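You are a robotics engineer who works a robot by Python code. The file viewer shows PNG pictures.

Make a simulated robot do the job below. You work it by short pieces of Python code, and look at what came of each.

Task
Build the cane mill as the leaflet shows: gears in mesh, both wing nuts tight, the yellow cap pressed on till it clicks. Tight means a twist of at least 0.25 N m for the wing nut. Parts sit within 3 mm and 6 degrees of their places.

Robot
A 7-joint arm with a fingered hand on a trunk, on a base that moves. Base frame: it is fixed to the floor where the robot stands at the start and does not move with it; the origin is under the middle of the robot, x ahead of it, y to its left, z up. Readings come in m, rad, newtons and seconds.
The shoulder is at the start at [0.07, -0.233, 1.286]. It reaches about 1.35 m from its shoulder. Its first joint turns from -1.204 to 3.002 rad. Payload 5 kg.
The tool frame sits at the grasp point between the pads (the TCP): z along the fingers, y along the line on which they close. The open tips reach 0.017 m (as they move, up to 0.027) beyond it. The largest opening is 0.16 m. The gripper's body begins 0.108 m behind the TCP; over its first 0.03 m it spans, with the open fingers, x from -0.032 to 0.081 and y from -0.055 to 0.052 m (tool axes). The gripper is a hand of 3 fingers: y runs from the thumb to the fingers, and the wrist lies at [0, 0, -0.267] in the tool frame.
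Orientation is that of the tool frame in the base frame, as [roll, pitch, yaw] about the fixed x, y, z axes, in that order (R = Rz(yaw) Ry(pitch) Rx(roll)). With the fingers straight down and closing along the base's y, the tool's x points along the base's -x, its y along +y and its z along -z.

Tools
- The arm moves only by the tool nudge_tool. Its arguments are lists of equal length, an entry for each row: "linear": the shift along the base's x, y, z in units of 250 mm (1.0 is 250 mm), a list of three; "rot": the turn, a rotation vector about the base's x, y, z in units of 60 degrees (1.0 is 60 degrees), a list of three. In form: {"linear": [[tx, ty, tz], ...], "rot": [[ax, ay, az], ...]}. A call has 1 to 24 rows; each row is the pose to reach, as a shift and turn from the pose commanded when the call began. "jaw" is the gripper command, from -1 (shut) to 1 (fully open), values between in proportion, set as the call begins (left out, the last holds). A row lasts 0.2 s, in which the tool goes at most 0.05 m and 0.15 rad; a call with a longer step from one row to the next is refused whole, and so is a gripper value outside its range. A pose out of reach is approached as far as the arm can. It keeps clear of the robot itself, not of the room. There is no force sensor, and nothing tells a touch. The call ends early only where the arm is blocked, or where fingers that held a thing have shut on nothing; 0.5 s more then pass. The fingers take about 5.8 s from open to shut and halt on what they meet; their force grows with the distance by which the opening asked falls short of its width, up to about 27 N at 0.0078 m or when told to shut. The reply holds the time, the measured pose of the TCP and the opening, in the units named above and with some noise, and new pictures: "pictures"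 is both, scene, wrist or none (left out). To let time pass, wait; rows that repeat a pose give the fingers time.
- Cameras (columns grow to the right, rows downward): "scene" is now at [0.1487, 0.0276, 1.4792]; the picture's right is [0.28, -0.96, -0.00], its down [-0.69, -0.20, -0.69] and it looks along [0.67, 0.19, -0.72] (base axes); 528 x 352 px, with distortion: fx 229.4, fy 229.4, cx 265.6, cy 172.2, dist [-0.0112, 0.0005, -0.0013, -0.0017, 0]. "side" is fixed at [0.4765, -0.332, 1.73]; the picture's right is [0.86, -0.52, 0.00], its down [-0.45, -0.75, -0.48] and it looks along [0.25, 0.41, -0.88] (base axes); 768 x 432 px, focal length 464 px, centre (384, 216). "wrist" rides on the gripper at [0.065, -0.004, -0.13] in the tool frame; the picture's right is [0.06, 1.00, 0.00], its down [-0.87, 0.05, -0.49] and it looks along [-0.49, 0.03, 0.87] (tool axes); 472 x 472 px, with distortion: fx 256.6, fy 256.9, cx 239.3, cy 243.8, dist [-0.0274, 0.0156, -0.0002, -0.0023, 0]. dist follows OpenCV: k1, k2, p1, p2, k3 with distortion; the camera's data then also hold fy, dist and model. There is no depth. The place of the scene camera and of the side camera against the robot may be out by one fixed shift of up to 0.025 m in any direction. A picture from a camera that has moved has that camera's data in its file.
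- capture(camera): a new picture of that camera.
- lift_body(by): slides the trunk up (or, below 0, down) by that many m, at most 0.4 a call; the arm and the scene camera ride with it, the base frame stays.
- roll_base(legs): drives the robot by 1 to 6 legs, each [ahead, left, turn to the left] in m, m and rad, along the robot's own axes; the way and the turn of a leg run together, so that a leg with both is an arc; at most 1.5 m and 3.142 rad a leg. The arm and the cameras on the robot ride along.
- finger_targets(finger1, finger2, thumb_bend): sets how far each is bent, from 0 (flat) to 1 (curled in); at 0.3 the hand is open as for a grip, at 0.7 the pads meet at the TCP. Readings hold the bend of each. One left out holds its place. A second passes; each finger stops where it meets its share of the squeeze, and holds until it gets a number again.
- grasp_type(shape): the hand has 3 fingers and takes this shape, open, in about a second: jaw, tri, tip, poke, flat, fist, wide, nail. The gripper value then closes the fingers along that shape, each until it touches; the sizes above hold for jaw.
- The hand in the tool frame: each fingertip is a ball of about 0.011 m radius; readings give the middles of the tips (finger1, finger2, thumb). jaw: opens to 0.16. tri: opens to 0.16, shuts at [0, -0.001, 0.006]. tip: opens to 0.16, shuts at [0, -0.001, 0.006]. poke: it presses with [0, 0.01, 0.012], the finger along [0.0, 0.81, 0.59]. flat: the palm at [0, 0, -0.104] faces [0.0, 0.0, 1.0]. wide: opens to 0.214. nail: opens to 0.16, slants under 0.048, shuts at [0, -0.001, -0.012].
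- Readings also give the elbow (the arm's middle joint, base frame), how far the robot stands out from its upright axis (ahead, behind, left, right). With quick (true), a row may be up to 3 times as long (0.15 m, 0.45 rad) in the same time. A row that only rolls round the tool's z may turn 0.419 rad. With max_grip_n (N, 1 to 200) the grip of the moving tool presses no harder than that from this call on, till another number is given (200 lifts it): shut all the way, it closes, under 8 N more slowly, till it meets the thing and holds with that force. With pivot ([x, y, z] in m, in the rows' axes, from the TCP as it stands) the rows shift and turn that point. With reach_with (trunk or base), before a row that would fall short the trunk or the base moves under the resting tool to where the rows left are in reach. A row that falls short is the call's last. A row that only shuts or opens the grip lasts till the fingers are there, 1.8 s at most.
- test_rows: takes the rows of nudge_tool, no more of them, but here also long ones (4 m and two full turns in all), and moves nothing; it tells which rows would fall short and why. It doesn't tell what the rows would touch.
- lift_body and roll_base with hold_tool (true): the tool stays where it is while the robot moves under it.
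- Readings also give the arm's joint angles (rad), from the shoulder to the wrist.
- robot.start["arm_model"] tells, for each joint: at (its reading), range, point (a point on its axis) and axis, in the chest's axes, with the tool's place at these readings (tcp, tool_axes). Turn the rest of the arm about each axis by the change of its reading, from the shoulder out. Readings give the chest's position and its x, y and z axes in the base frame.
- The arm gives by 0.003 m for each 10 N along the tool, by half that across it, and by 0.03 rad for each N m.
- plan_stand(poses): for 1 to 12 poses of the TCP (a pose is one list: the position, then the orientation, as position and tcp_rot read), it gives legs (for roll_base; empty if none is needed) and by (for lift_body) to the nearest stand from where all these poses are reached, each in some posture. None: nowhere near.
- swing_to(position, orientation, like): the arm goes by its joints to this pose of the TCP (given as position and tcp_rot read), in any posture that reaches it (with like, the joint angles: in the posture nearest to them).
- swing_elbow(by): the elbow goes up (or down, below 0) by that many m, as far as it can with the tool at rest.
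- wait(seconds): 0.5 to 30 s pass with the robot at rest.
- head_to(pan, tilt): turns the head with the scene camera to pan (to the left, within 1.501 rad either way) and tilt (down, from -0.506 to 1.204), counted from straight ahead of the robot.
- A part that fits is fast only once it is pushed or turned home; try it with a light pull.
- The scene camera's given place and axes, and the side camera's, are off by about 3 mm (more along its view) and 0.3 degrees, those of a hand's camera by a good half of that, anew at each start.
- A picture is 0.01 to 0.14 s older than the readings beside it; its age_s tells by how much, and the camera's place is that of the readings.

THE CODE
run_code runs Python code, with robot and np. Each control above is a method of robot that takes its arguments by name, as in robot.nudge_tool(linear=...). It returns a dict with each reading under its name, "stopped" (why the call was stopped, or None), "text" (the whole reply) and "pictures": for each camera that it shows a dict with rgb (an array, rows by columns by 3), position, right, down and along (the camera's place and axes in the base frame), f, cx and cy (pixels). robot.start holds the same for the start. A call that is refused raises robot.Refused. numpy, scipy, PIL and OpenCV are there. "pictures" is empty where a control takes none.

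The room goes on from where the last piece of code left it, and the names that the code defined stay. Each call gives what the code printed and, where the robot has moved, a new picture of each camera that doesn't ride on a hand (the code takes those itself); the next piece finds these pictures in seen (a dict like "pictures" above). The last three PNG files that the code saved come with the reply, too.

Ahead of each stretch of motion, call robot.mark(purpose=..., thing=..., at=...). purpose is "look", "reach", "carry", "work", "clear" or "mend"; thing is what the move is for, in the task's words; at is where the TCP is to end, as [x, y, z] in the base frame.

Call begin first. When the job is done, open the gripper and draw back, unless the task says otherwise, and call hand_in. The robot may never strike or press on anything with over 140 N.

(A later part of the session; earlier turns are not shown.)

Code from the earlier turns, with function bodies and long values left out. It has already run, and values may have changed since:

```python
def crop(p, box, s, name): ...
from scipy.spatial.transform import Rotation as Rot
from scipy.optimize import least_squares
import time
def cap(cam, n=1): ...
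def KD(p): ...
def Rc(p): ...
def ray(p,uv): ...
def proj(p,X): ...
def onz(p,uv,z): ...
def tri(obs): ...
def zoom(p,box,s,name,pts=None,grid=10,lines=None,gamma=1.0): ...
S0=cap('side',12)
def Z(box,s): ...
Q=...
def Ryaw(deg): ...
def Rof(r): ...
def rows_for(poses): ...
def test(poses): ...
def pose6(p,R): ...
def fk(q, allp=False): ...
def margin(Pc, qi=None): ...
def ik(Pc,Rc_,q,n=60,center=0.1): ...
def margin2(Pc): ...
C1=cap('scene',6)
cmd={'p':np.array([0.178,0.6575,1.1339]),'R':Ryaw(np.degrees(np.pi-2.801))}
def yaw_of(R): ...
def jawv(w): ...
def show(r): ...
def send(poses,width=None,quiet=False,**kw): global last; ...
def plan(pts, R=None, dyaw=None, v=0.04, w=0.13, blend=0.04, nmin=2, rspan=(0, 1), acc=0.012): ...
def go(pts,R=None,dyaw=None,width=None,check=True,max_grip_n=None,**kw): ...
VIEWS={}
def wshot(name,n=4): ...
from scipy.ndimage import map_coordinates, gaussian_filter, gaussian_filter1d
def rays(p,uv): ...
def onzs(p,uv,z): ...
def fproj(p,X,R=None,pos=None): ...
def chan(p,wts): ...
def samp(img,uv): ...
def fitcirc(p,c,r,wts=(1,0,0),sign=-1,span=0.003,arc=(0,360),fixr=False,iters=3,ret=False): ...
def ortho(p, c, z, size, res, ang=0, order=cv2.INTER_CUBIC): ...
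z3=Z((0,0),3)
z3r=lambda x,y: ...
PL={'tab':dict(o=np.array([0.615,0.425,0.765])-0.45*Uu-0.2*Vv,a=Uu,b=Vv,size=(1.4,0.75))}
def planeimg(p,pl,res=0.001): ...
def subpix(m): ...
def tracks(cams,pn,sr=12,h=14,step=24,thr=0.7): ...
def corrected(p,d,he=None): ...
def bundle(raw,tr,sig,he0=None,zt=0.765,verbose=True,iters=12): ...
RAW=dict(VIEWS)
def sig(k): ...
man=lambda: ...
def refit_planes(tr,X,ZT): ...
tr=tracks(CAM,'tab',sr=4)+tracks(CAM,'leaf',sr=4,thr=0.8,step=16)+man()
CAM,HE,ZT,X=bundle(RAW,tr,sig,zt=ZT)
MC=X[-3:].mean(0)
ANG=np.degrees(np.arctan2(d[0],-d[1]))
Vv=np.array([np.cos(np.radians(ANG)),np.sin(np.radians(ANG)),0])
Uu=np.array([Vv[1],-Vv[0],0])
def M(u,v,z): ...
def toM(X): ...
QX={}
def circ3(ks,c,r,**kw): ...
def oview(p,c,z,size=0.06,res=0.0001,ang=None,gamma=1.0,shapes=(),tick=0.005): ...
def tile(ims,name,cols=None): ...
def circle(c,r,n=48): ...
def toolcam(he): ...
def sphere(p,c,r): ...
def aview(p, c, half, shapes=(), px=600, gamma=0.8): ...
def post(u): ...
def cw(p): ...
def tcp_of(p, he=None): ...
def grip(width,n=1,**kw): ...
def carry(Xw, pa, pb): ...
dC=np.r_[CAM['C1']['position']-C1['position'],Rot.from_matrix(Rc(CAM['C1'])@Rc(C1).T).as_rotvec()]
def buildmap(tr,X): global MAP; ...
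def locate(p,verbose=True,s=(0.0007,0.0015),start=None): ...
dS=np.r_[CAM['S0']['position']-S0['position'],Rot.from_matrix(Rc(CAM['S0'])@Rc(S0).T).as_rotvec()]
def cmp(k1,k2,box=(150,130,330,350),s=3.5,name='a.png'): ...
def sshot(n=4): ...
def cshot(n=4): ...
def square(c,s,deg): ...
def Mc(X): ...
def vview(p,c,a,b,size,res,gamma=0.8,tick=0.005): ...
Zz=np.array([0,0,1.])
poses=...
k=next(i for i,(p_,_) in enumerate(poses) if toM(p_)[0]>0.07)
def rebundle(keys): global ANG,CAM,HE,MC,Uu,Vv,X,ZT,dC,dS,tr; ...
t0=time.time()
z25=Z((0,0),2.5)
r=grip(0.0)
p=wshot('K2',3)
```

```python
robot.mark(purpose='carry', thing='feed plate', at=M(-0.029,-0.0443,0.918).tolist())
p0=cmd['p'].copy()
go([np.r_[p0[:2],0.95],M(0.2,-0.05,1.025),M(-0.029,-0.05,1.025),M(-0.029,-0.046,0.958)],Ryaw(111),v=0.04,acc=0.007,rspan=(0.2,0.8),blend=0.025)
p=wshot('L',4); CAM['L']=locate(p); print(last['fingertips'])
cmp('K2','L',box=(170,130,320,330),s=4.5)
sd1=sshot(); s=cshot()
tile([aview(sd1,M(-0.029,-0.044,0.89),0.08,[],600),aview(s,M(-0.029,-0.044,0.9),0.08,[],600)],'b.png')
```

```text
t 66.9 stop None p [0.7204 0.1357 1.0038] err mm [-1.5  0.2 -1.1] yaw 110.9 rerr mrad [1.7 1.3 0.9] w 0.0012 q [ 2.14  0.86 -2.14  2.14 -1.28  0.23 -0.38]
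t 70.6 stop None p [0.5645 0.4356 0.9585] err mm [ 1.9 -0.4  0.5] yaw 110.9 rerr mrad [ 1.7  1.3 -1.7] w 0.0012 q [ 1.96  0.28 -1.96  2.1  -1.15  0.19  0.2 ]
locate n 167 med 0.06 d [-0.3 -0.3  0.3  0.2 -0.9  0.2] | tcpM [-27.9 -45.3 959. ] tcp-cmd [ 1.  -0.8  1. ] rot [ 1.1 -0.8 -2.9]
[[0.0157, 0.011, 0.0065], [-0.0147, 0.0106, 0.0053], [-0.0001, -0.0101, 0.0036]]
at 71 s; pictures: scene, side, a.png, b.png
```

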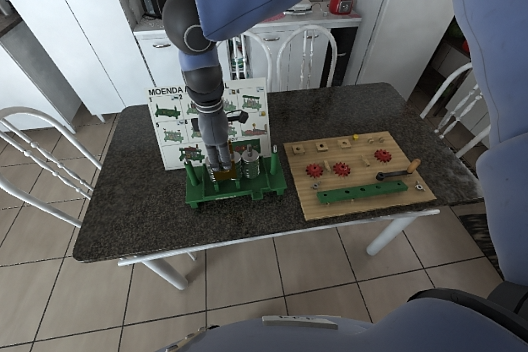

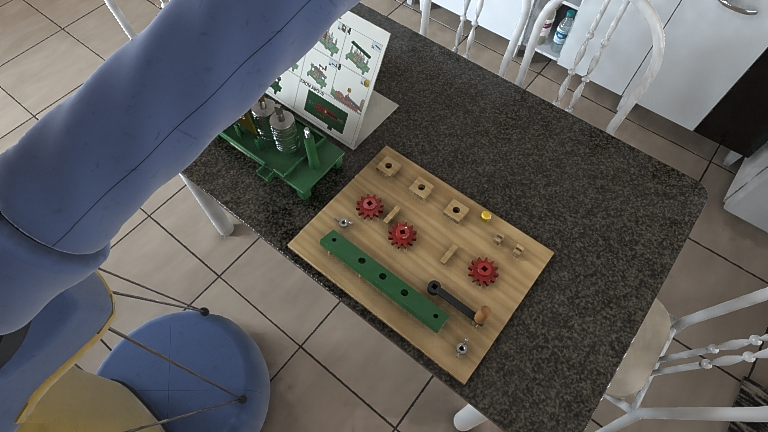

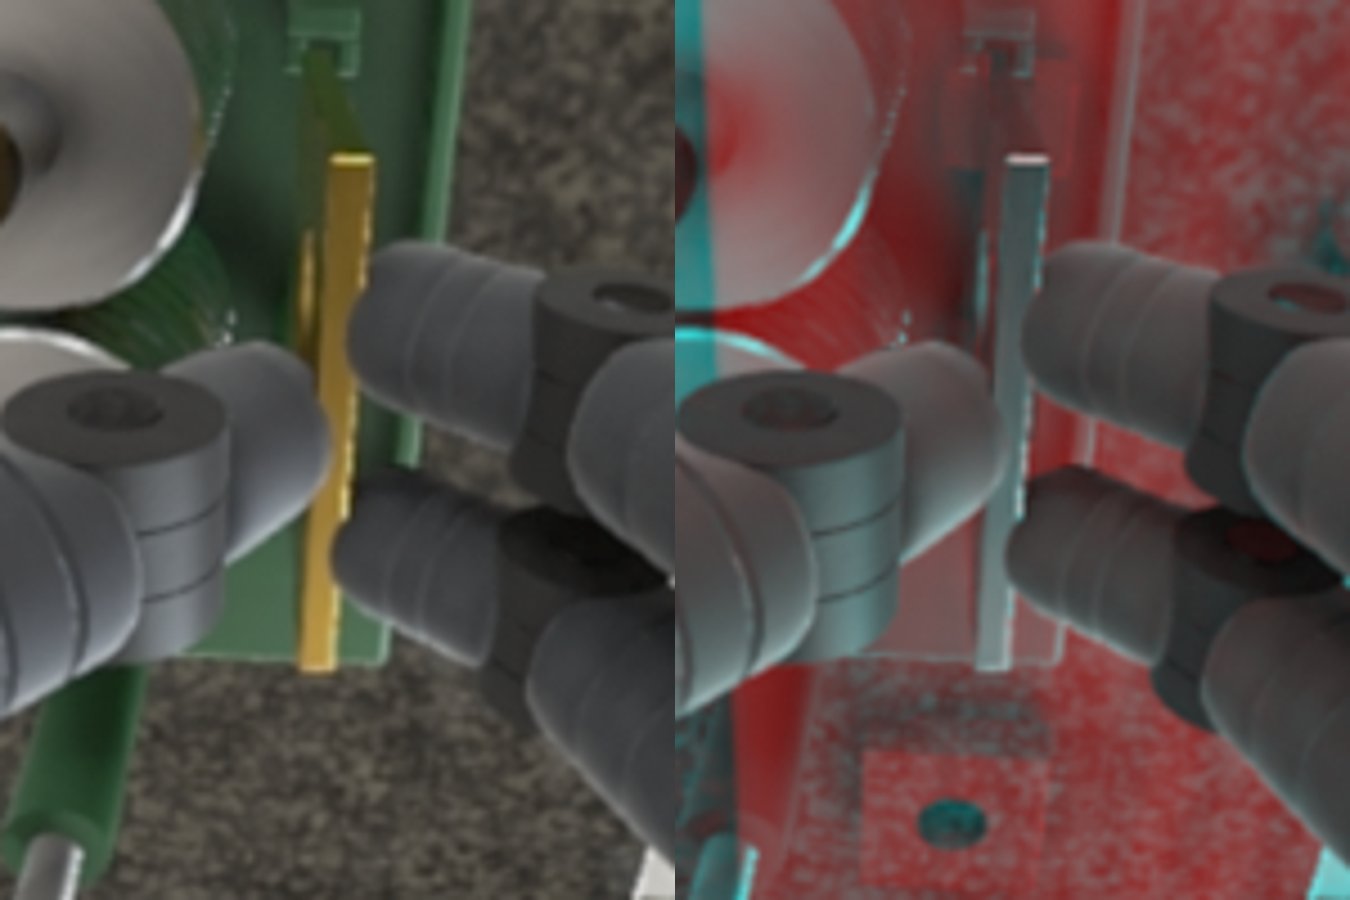

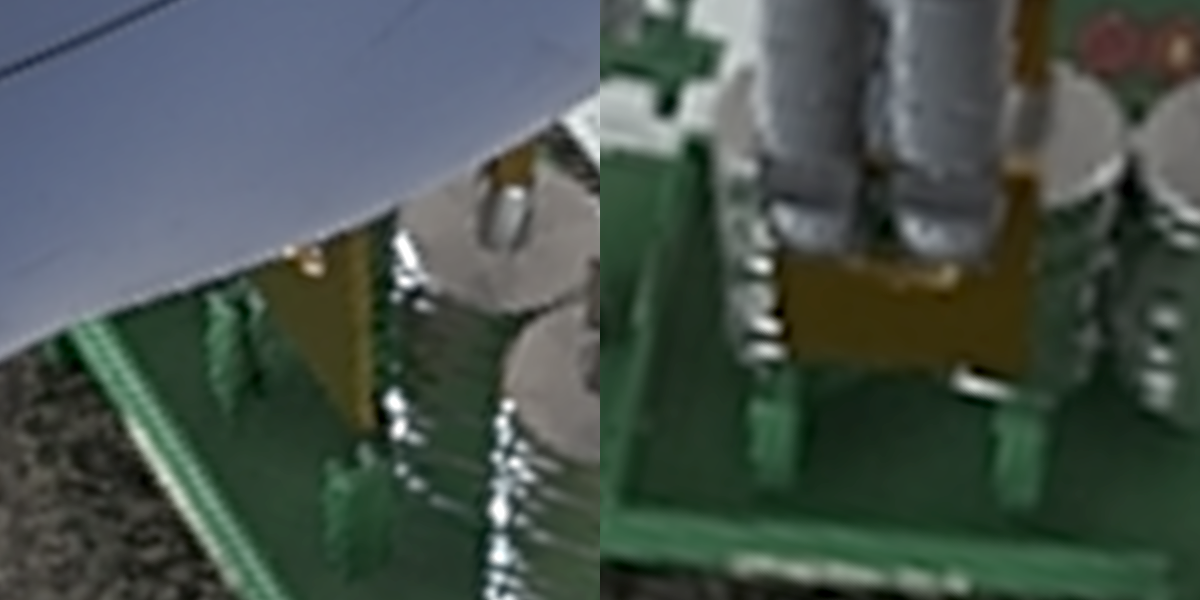

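```python
p=wshot('L',10); CAM['L']=locate(p)
def enh(p,wts=(1,0,0),lo=0,hi=100):
    q=dict(p); g=np.clip((chan(p,wts)-lo)/(hi-lo)*255,0,255).astype(np.uint8); q['rgb']=np.dstack([g]*3); return q
c=M(-0.029,-0.0443,0)
tile([oview(CAM['L'],c,0.960,(0.1,0.024),0.00008,tick=0.001*2.5),oview(enh(CAM['L'],(1,0,-1),-20,50),c,0.870,(0.1,0.024),0.00008,tick=0.0025),oview(CAM['L'],c,0.8575,(0.1,0.024),0.00008,gamma=0.6,tick=0.0025),oview(enh(CAM['L'],(0,0,1),0,90),c,0.870,(0.1,0.024),0.00008,tick=0.0025)],'a.png',1)
```

```text
locate n 167 med 0.06 d [-0.3 -0.3  0.3  0.2 -1.   0.2] | tcpM [-27.8 -45.4 959. ] tcp-cmd [ 1.  -0.8  1. ] rot [ 1.1 -0.8 -3. ]
at 71 s; pictures: a.png
```

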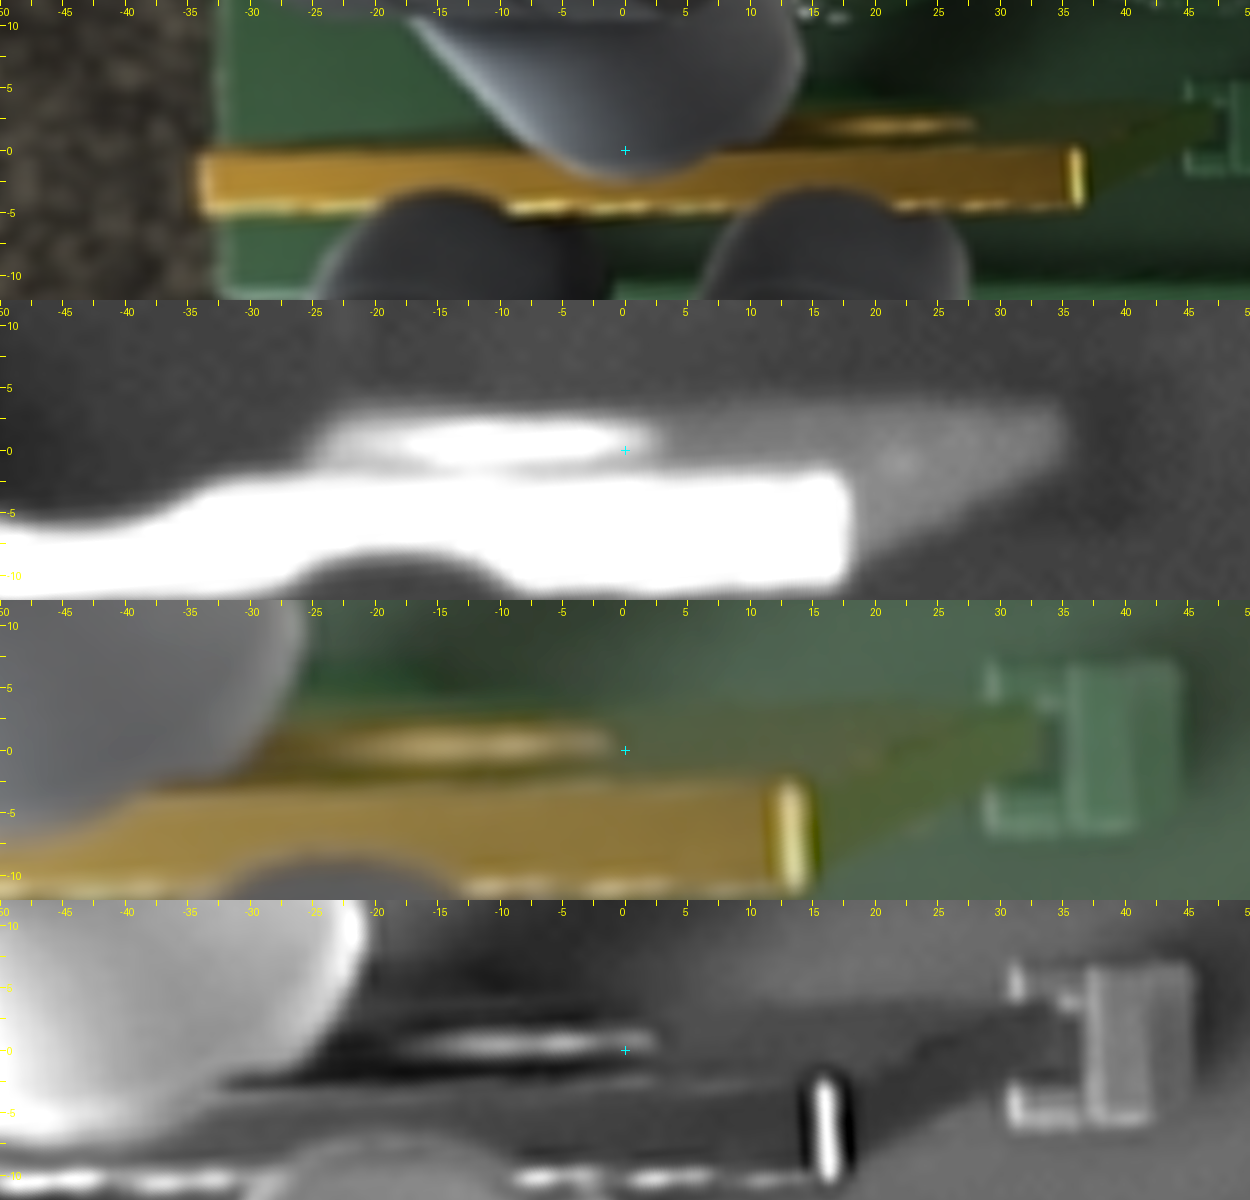

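```python
def dM(u,v,z): return (u*Uu+v*Vv+z*Zz)/1000
def rM(u,v,z): return Rot.from_rotvec((u*Uu+v*Vv+z*Zz)/1000).as_matrix()
go([cmd['p']+dM(-1.2,2.5,-10)],rM(-41,0,-3)@cmd['R'],v=0.004,acc=0.002)
p=wshot('L2',8); CAM['L2']=locate(p)
def plate_view(k):
    z=tcp_of(CAM[k])[0][2]+0.0012
    tile([oview(CAM[k],c,z,(0.1,0.024),0.00008,tick=0.0025),oview(enh(CAM[k],(1,0,-1),-20,50),c,z-0.09,(0.1,0.024),0.00008,tick=0.0025),oview(CAM[k],c,0.8575,(0.1,0.024),0.00008,gamma=0.6,tick=0.0025)],'a.png',1)
plate_view('L2')
```

```text
t 71.7 stop None p [0.5641 0.4381 0.948 ] err mm [-0.4  0.1  0. ] yaw 111.0 rerr mrad [1.7 1.3 2.3] w 0.0012 q [ 1.94  0.28 -1.96  2.07 -1.15  0.22  0.17]
locate n 150 med 0.06 d [ 0.1 -0.2  0.8  1.7  1.2 -0.1] | tcpM [-29.7 -43.2 948.8] tcp-cmd [ 0.4 -0.3  0.8] rot [1.8 0.6 0.4]
at 72 s; pictures: scene, side, a.png
```

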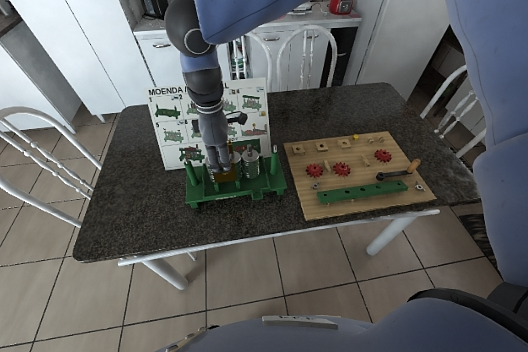

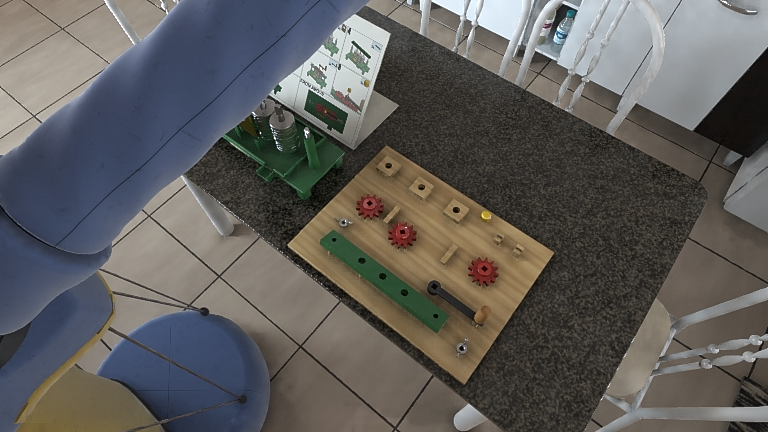

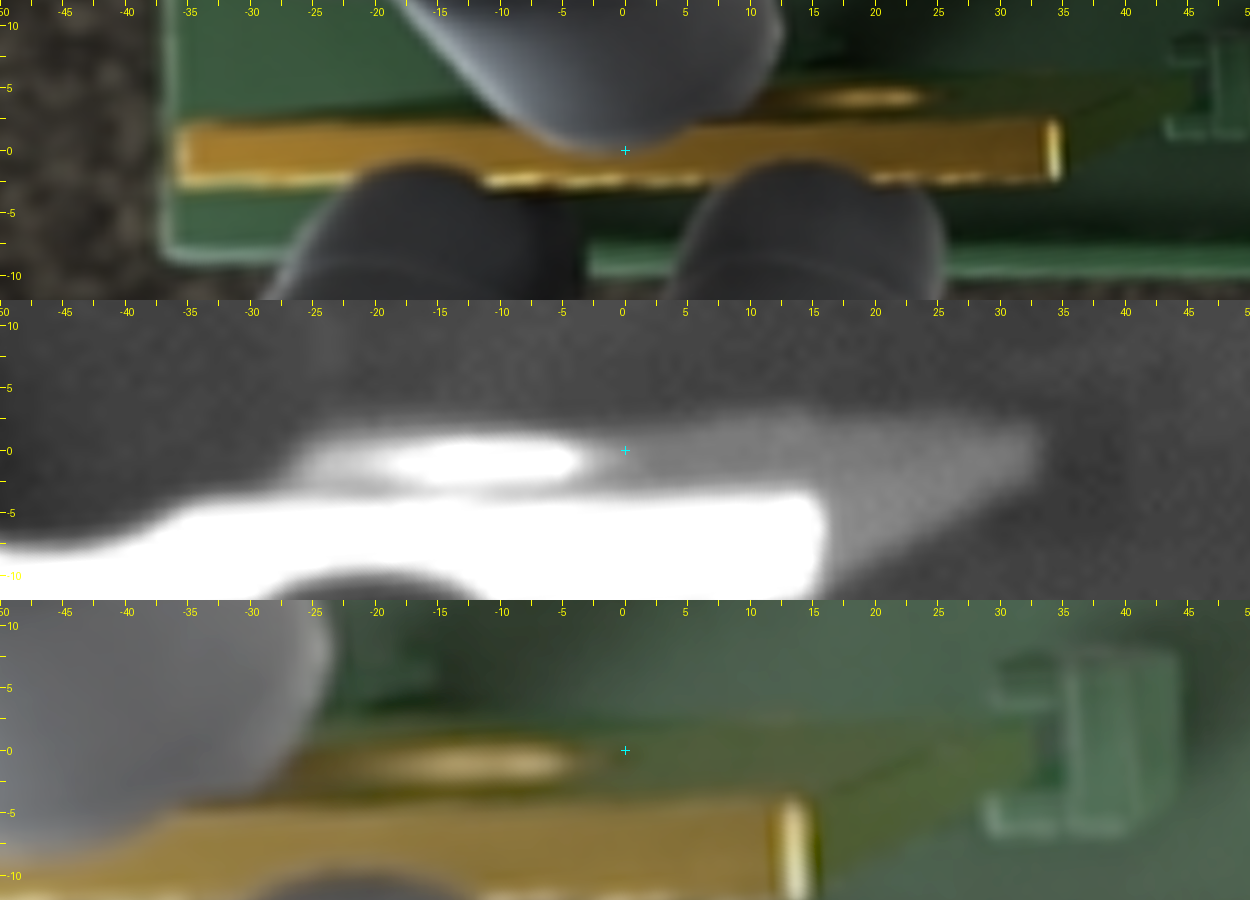

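```python
p0=cmd['p'].copy()
send([(p0+dM(1.1,0.3,z),cmd['R']) for z in (-0.5,-1.5,-3,-5,-7,-9)])
p=wshot('L3',4); CAM['L3']=locate(p); plate_view('L3'); cmp('L2','L3',box=(170,130,320,330),s=3.5,name='b.png')
```

```text
t 73.2 stop None p [0.5639 0.4368 0.9381] err mm [-1.2 -0.3 -0.9] yaw 110.8 rerr mrad [3.9 1.1 0.3] w 0.0012 q [ 1.93  0.28 -1.97  2.07 -1.14  0.2   0.16]
locate n 137 med 0.06 d [ 1.3  0.   0.5  0.7  0.1 -0.4] | tcpM [-28.6 -44.  938.7] tcp-cmd [-0.5 -0.8 -0.3] rot [2.2 0.2 0.7]
at 73 s; pictures: scene, side, a.png, b.png
```

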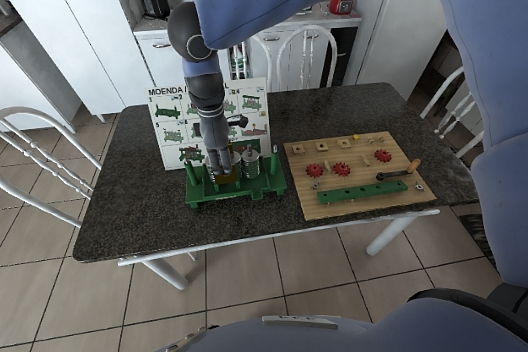

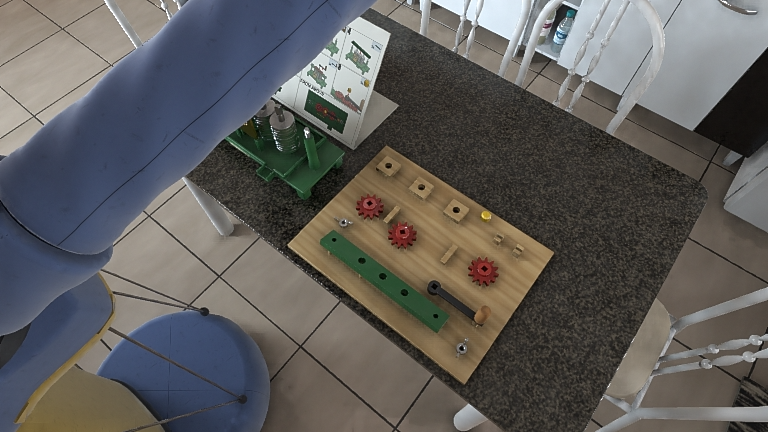

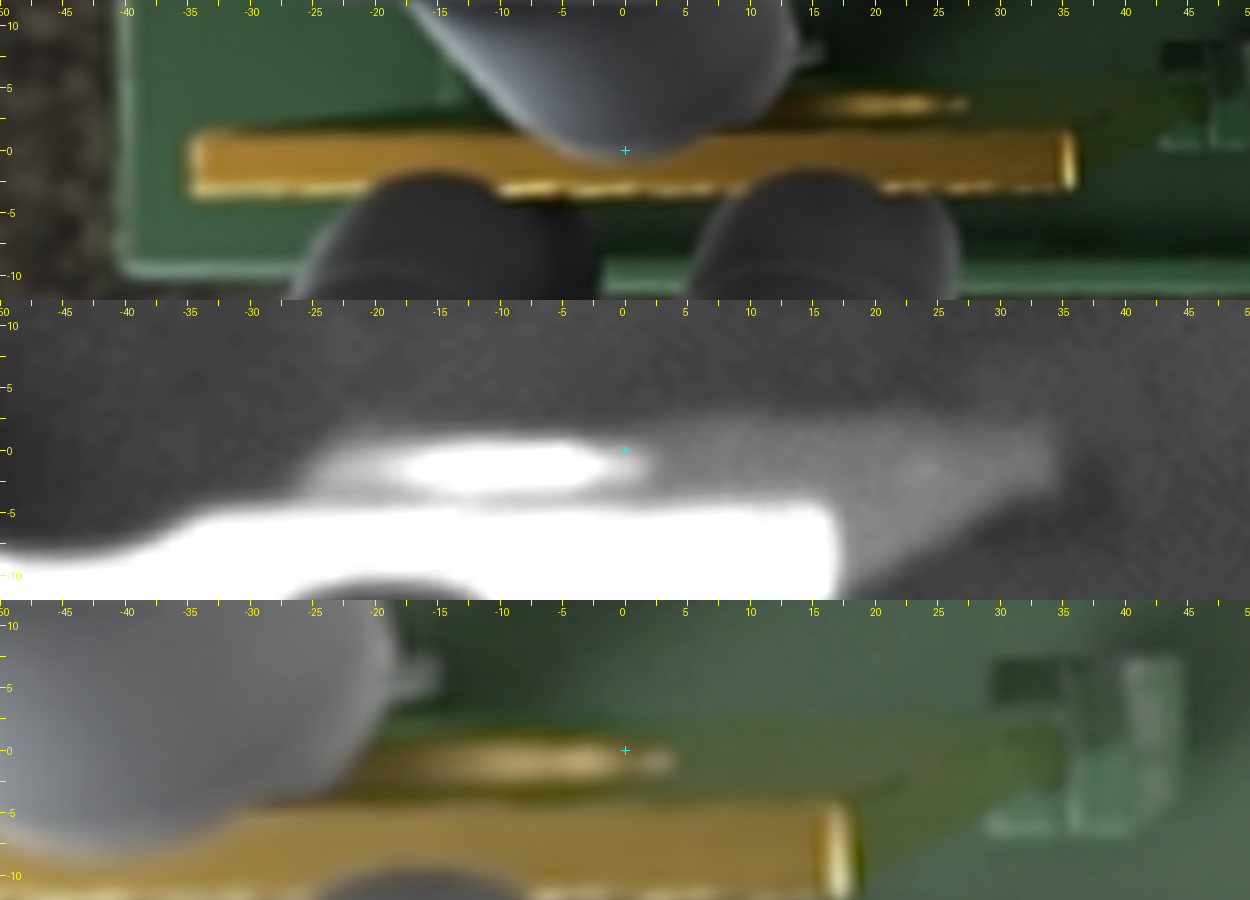

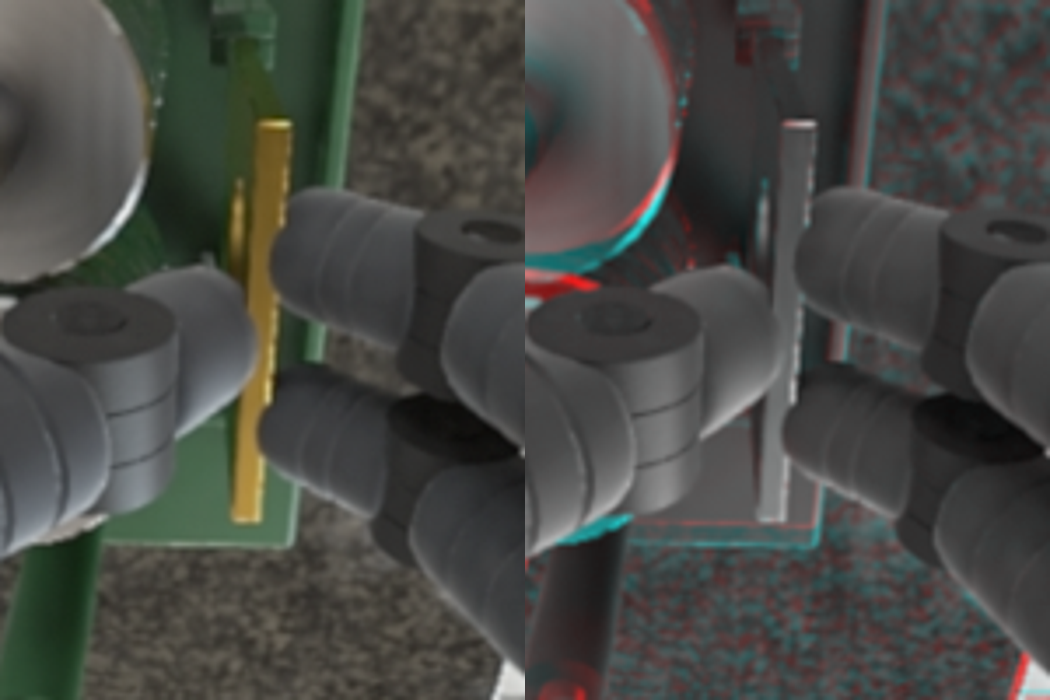

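```python
go([cmd['p']+dM(0,0.6,-19.5)],v=0.005,acc=0.003)
p=wshot('L4',3); CAM['L4']=locate(p); b=last['bend']; print(b)
robot.mark(purpose='clear', thing='feed plate', at=M(-0.029,-0.05,1.02).tolist())
last=robot.finger_targets(finger1=0.66,finger2=0.66,thumb_bend=0.69); show(last); print(last['fingertips'],last['bend'])
p=wshot('L5',3); CAM['L5']=locate(p)
cmp('L4','L5',box=(170,130,320,330),s=3.5,name='b.png')
oview(CAM['L5'],c,0.9075,(0.1,0.024),0.00008,tick=0.0025).save('a.png')
```

```text
t 74.6 stop None p [0.5649 0.4371 0.9187] err mm [-0.8 -0.2 -0.8] yaw 111.0 rerr mrad [1.  3.2 2.3] w 0.0012 q [ 1.9   0.27 -1.98  2.06 -1.14  0.18  0.16]
locate n 129 med 0.06 d [ 0.3  0.2  0.2 -0.1  0.3 -0.8] | tcpM [-28.8 -42.1 919.8] tcp-cmd [ 0.5 -0.2  0.3] rot [1.9 1.  0.9]
[0.7, 0.7, 0.7]
t 75.9 stop None p [0.565  0.4374 0.9185] err mm [-0.7  0.1 -1. ] yaw 111.0 rerr mrad [ 2.8 -1.5  3.3] w 0.0160 q [ 1.9   0.27 -1.98  2.06 -1.14  0.17  0.16]
[[0.0149, 0.0196, 0.0061], [-0.0149, 0.0193, 0.0043], [0.0002, -0.0078, 0.0049]] [0.66, 0.66, 0.7]
locate n 130 med 0.06 d [ 0.5  0.2  0.1 -0.1  0.3 -1. ] | tcpM [-29.  -41.8 919.5] tcp-cmd [0.7 0.2 0. ] rot [ 2.6 -0.2  0.7]
at 76 s; pictures: scene, side, b.png, a.png
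```

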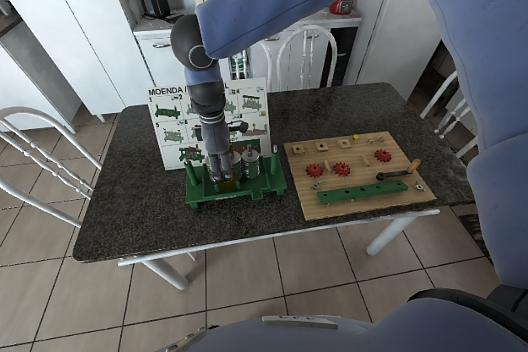

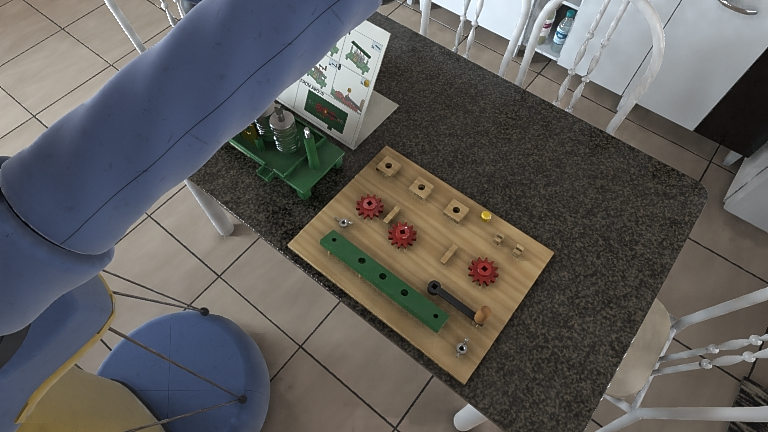

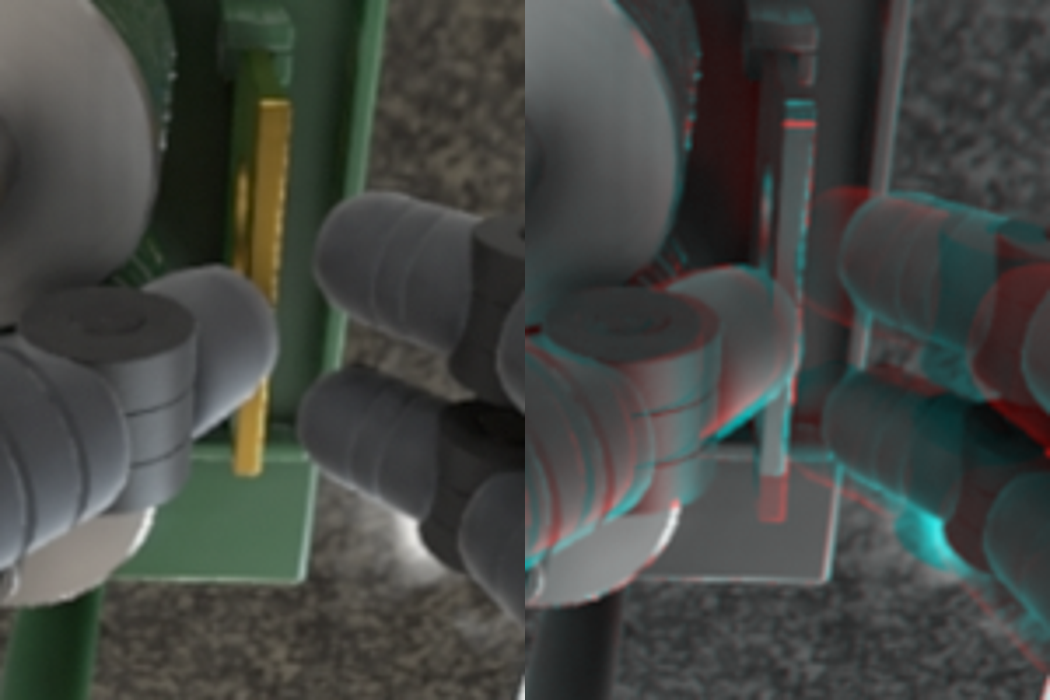

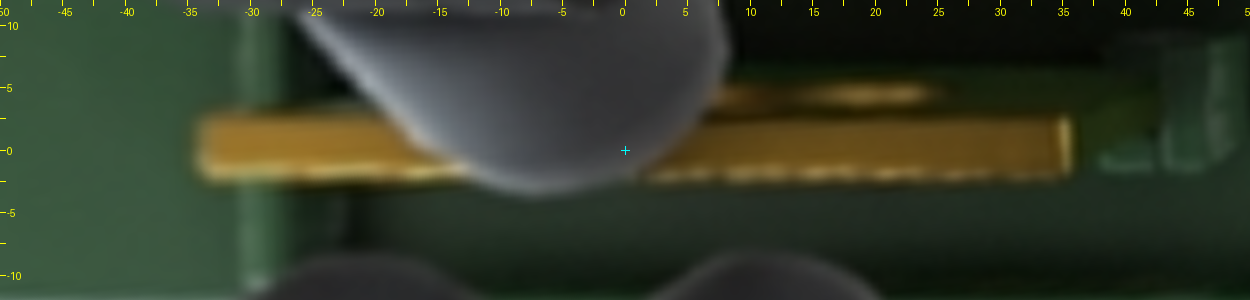

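```python
for k,v in Q.items(): QX[k]=tri([(CAM['S0'],v[0]),(CAM['C0'],v[1])])[0]
print({k:Mc(QX[k]) for k in ['h1','h2','h3','h4','h5','n1','n2','g1','g2','g3','crank','knob','cap']})
robot.mark(purpose='reach', thing='green top bridge', at=M(0.433,-0.117,0.798).tolist())
poses=plan([M(-0.029,-0.048,0.96),M(-0.029,-0.07,1.02),M(0.2,-0.1,1.01),M(0.433,-0.117,0.93),M(0.433,-0.117,0.87)],Ryaw(110.2),v=0.045,rspan=(0.1,0.8),blend=0.025)
k=next(i for i,(p_,_) in enumerate(poses) if p_[2]>0.945)+1
send(poses[:k]); send(poses[k:],width=0.07)
p=wshot('M',4); CAM['M']=locate(p)
zoom(p,(0,0,472,472),2.5,'a.png',grid=0)
tile([oview(CAM[k],M(0.433,-0.117,0),0.7985,(0.34,0.08),0.00025,tick=0.01,gamma=0.7) for k in ['M','S0','C','K']],'b.png',1)
```

```text
{'h1': array([ 295. , -114.4,  798. ]), 'h2': array([ 375.6, -116. ,  798.6]), 'h3': array([ 433.3, -116.6,  798.8]), 'h4': array([ 491.1, -116.9,  797.2]), 'h5': array([ 571. , -118.4,  797.6]), 'n1': array([278.2, -63.6, 784.4]), 'n2': array([ 648.4, -136.4,  786.2]), 'g1': array([298.7,   7.2, 797.7]), 'g2': array([403.6,  -6.2, 798.6]), 'g3': array([594.7,  31.2, 797.6]), 'crank': array([531.8, -65. , 791.2]), 'knob': array([645.6, -65.3, 848.4]), 'cap': array([526.7, 151.2, 791.2])}
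t 77.0 stop None p [0.5587 0.4328 0.9709] err mm [ 2.2 -0.9 -0.3] yaw 111.0 rerr mrad [ 3.5 -3.4  3.3] w 0.0211 q [ 1.97  0.29 -1.94  2.1  -1.16  0.25  0.18]
t 80.6 stop None p [ 0.6635 -0.0217  0.8708] err mm [ 1.6 -0.9  0.8] yaw 110.2 rerr mrad [-2.1 -0.1  0.2] w 0.0695 q [ 2.02  1.19 -2.26  2.27 -1.26 -0.05 -0.57]
locate n 25 med 0.08 d [ 0.4  1.1 -0.6  0.4  0.1 -1. ] | tcpM [ 433.5 -116.5  870.6] tcp-cmd [ 0.7 -0.3  0.6] rot [-2.1 -1.6 -2.5]
at 81 s; pictures: scene, side, a.png, b.png
```

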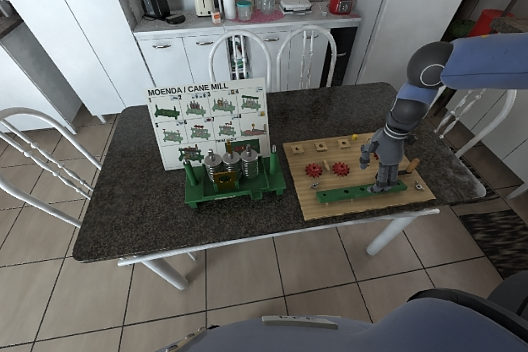

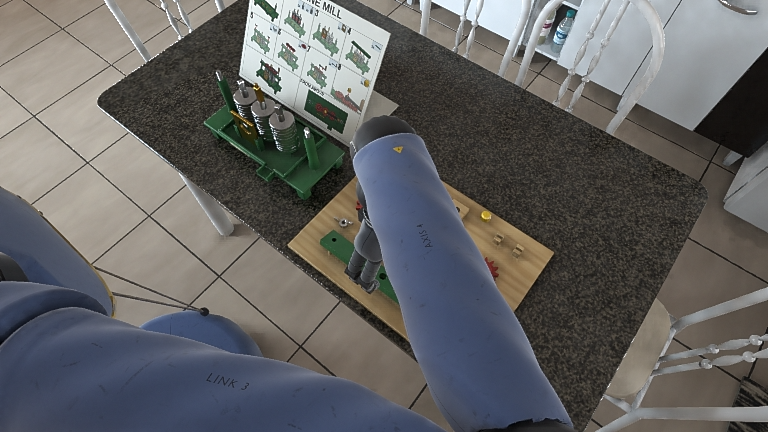

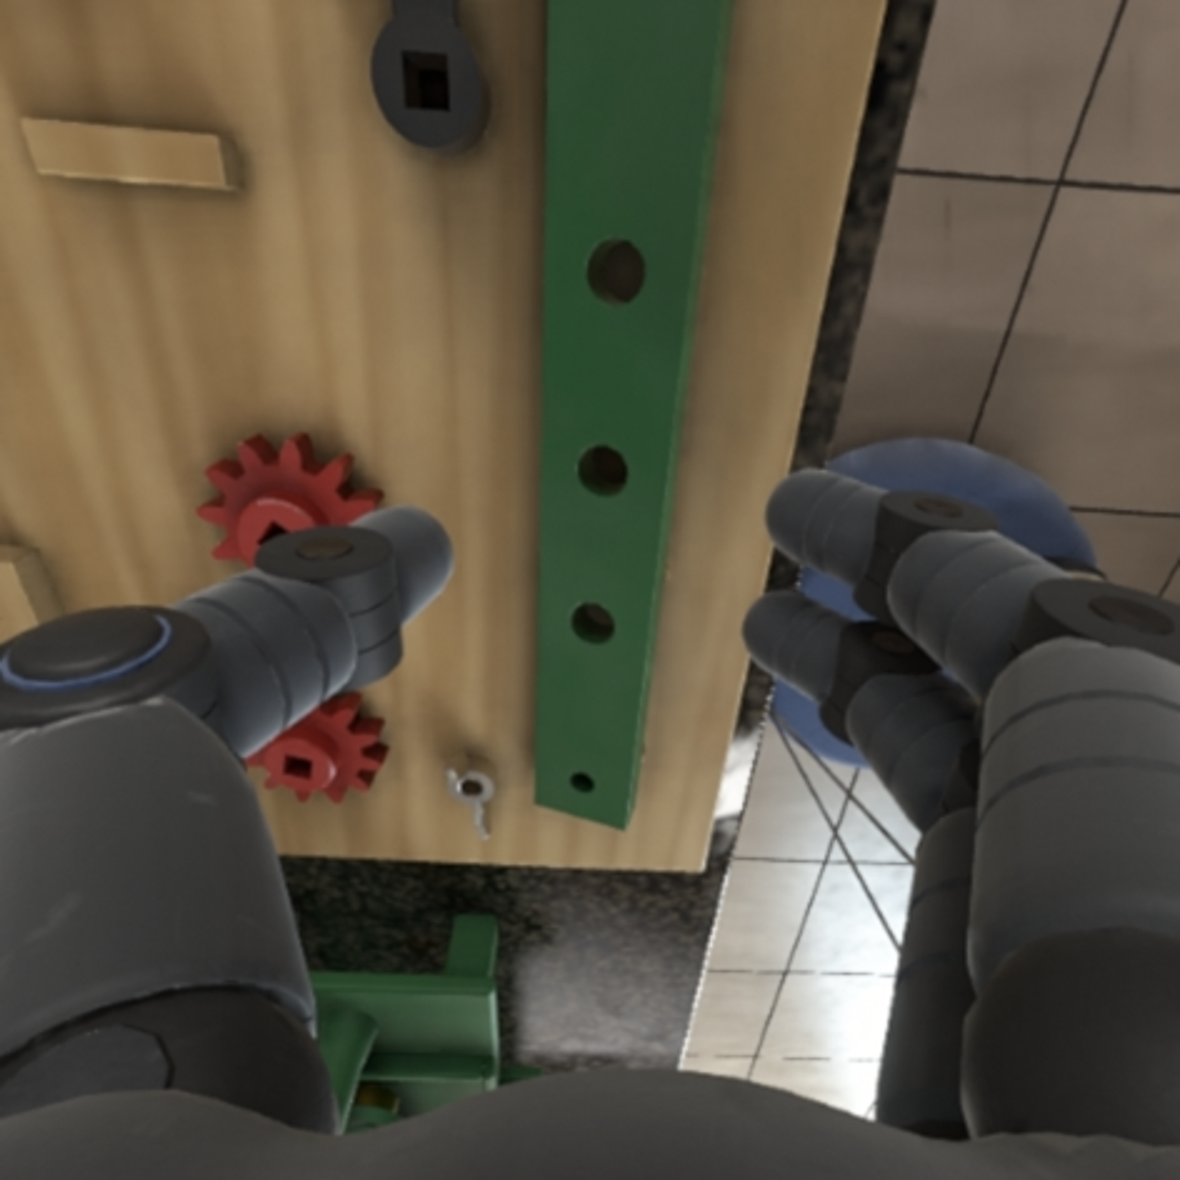

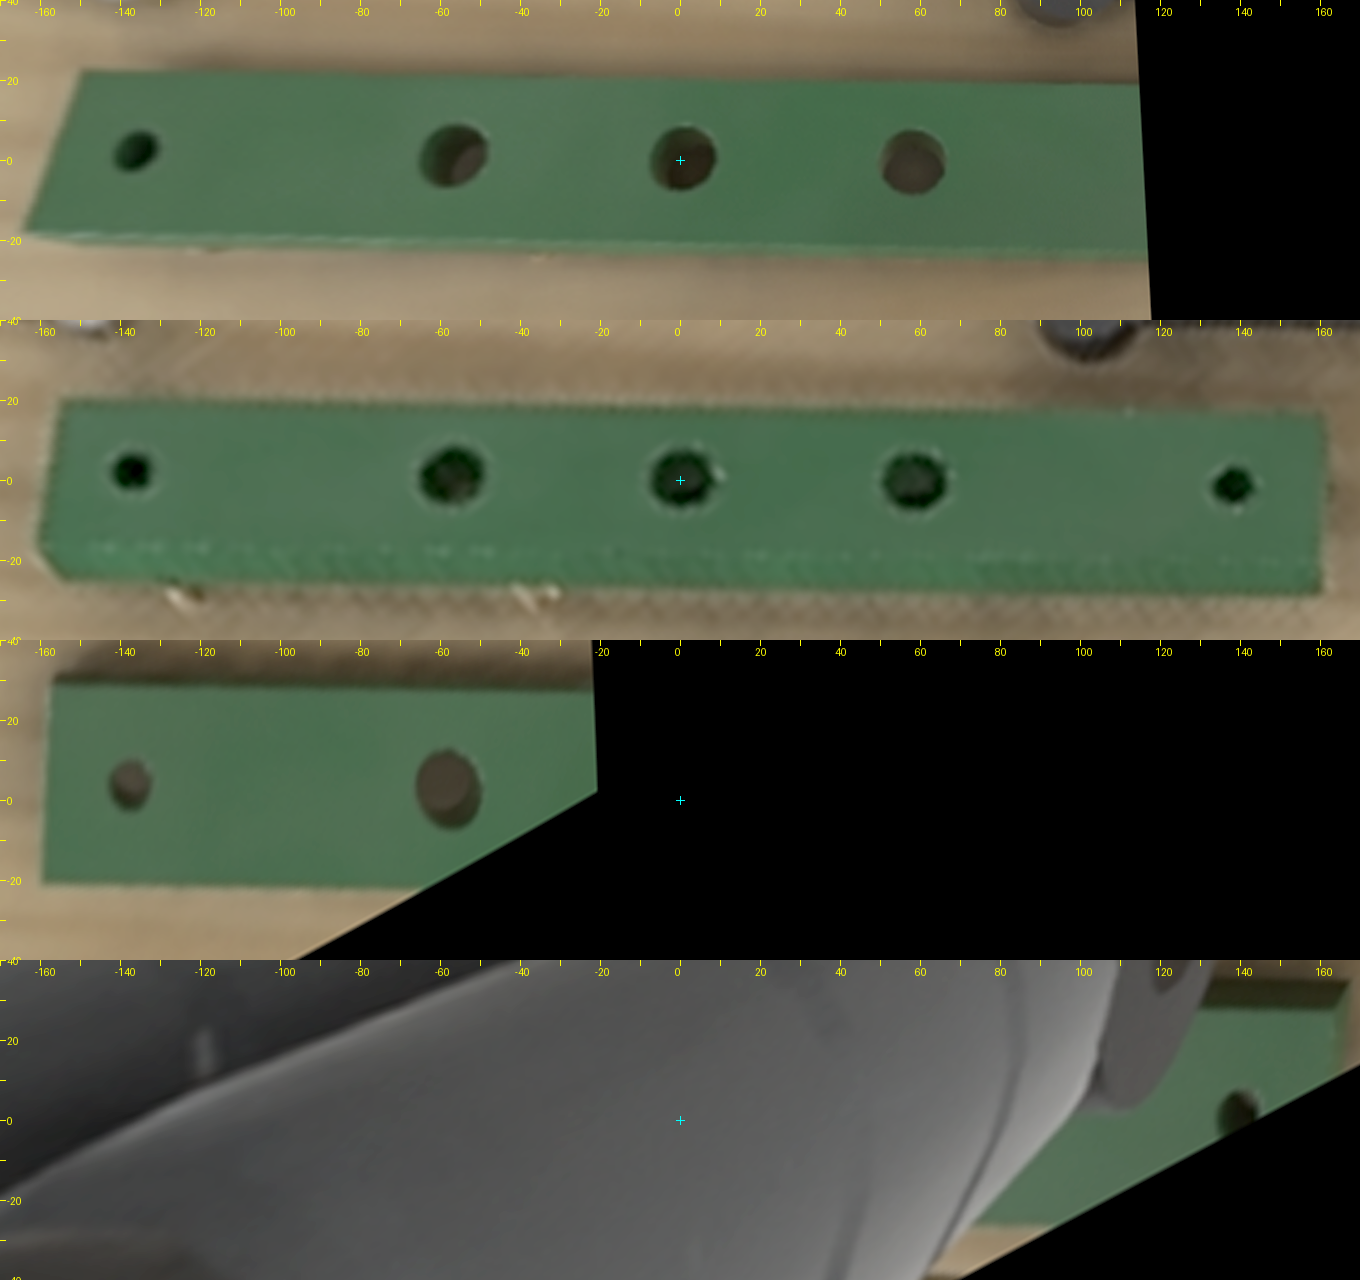

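```python
def Mm(u,v,z): return M(u/1000,v/1000,z/1000)
def oback(p,c,z,size,res,x,y,ang=None):
    a=np.radians(ANG if ang is None else ang); vv=np.array([np.cos(a),np.sin(a),0]); uu=np.array([np.sin(a),-np.cos(a),0])
    n=(int(size[0]/res),int(size[1]/res)); return fproj(p,np.r_[c[:2],z]+(x-n[0]/2)*res*uu-(y-n[1]/2)*res*vv)
cb=M(0.433,-0.117,0); ob=lambda k,x,y:(CAM[k],oback(CAM[k],cb,0.7985,(0.34,0.08),0.00025,x,y-320*['M','S0','C','K'].index(k)))
for nm,o in {'backL':[ob('M',81,71),ob('C',52,683),ob('S0',61,400)],'frontL':[ob('M',24,233),ob('C',41,883),ob('S0',37,547)],'h1':[ob('M',136,151),ob('C',130,785),ob('S0',132,471)],'h2':[ob('M',454,156),ob('C',448,789),ob('S0',451,475)],'h5':[ob('K',1239,1117),ob('S0',1233,484)],'backR':[ob('K',1336,1008),ob('S0',1325,412)]}.items():
    x,e=tri(o); print(nm,Mc(x),e)
def edgefit(views,edges,x0,pose,wts=(-1,1,0),span=2.5,iters=3,prior=None):
    # edges(x,k)-> list of (points Nx3 in part frame, sign); pose(x)->(R,t)
    x=np.array(x0,float); imgs={k:chan(CAM[k],wts) for k in views}
    def P2(x,k): R,t=pose(x); return [fproj(CAM[k],E@R.T+t) for E in edges(x,k)]
    for it in range(iters):
        data={}
        for k in views:
            L=[]
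            for uv in P2(x,k):
                T=np.gradient(uv,axis=0); N=np.c_[T[:,1],-T[:,0]]; N/=np.linalg.norm(N,axis=1)[:,None]; s=np.linspace(-span,span,41)
                g=np.abs(np.gradient(gaussian_filter1d(samp(imgs[k],uv[:,None]+s[None,:,None]*N[:,None]),2,axis=1),axis=1))/(s[1]-s[0]); j=g.argmax(1); h,w_=imgs[k].shape
                ok=(j>1)&(j<39)&(g.max(1)>3)&(uv[:,0]>2)&(uv[:,0]<w_-3)&(uv[:,1]>2)&(uv[:,1]<h-3); L.append((uv+s[j,None]*N,N,ok))
            data[k]=L
        def f(x): 
            r=np.concatenate([((uv-E)*N).sum(1)[ok] for k in views for uv,(E,N,ok) in zip(P2(x,k),data[k])])
            return r if prior is None else np.r_[r,prior(x)]
        so=least_squares(f,x,loss='cauchy',f_scale=0.3); x=so.x; span=max(1.5,span*0.7)
    return x,np.median(np.abs(so.fun)),len(so.fun)
def RM(): return np.stack([Uu,Vv,Zz],1)
def pose_m(x): return RM()@Rot.from_euler('xyz',x[3:6],degrees=True).as_matrix()/1000, Mm(*x[:3])
def seg(a,b,n=20): return np.linspace(np.array(a,float),np.array(b,float),n)
def br_edges(x,k):
    hw,hl,rh,rs,us=x[6:11]
    E=[circle([u,0,0],r,24) for u,r in[(-us,rs),(-58,rh),(0,rh),(58,rh),(us,rs)]]+[seg([-hl,-hw+2,0],[-hl,hw-2,0],10),seg([-hl+3,hw,0],[hl-3,hw,0],60)]
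    if k=='C': E.append(seg([-hl+3,-hw,0],[-70,-hw,0],20))
    return E
xb,e,n=edgefit(['M','C'],br_edges,[433.4,-116.6,798.4,-17,0,-0.7,22,158,8,5.4,138],pose_m); print(np.round(xb,2),e,n)
R,t=pose_m(xb)
def boxE(hl,hw,th): return [np.array([[-hl,-hw,z],[hl,-hw,z],[hl,hw,z],[-hl,hw,z],[-hl,-hw,z]]) for z in (0,-th)]
sh=[E@R.T+t for E in br_edges(xb,'M')[:5]+boxE(xb[7],xb[6],16)]
tile([aview(CAM[k],Mm(310,-120,790),0.05,sh if i%2 else [],450) for k in ['S0','C1','W0'] for i in range(2)],'a.png',2)
```

```text
backL [274.4 -93.7 789.4] [array([-0.2 , -0.52]), array([0.39, 0.41]), array([ 0.06, -0.08])]
frontL [ 273.8 -134.8  802.6] [array([ 0.05, -0.14]), array([ 0.06, -0.02]), array([-0.02, -0.08])]
h1 [ 295.4 -114.5  796.9] [array([-0.28, -0.01]), array([0.11, 0.02]), array([-0.05,  0.08])]
h2 [ 375.3 -115.6  796.8] [array([-0.49,  0.1 ]), array([ 0.18, -0.02]), array([-0.06,  0.16])]
h5 [ 571.6 -117.7  797.1] [array([-0.3 ,  0.47]), array([0.16, 0.2 ])]
backR [593.9 -97.1 789.6] [array([-0.16,  0.28]), array([0.1 , 0.11])]
[ 433.34 -116.73  796.82  -18.65   -0.37   -0.85   21.9   159.88    8.37    5.14  137.93] 0.22471860857272782 267
at 81 s; pictures: a.png
```

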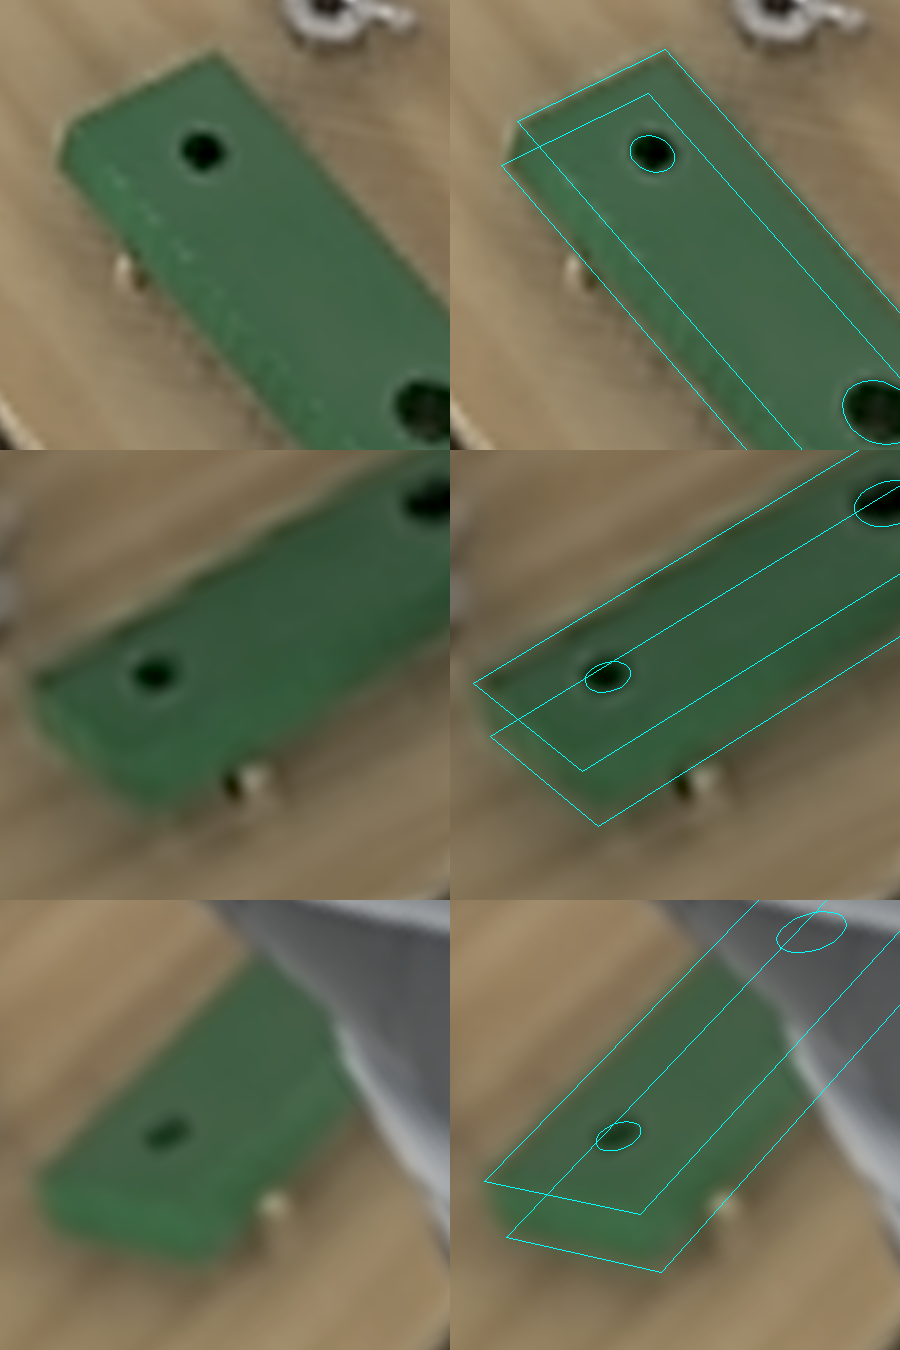

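```python
Rg=Rot.from_euler('z',-0.85,degrees=True).as_matrix()@rM(np.radians(-12)*1000,0,0)@Ryaw(90+ANG)
go([Mm(433.3,-113.5,820),Mm(433.3,-117.6,798.5)],Rg,v=0.015,acc=0.005,width=0.054,rspan=(0,0.6))
p=wshot('M1',4); CAM['M1']=locate(p); print(last['fingertips'])
def tipsM(k):
    P_,R_=tcp_of(CAM[k]); return np.array([P_+R_@np.array(t) for t in VIEWS[k]['read']['fingertips']])
R,t=pose_m(xb)
for x in tipsM('M1'): print(Mc(x),'in bridge frame',np.round(np.linalg.solve(R,x-t),1))
zoom(p,(0,0,472,472),2.5,'a.png',grid=0,lines=[fproj(CAM['M1'],s) for s in sh[:4]])
```

```text
t 82.7 stop None p [ 0.6616 -0.0215  0.7988] err mm [ 0.1 -0.2  0.3] yaw 110.2 rerr mrad [ 5.8 -4.1  0.9] w 0.0539 q [ 1.89  1.06 -2.31  2.1  -1.22  0.07 -0.63]
locate: few points 1
[[0.0151, 0.0379, 0.0078], [-0.0147, 0.0382, 0.0072], [0.0003, -0.0383, 0.004]]
[ 449.  -156.9  798.7] in bridge frame [ 16.2 -38.3 -11.1]
[ 419.2 -156.6  799.3] in bridge frame [-13.6 -38.8 -10.4]
[435.2 -81.3 787. ] in bridge frame [ 1.3 36.8  2. ]
at 83 s; pictures: scene, side, a.png
```

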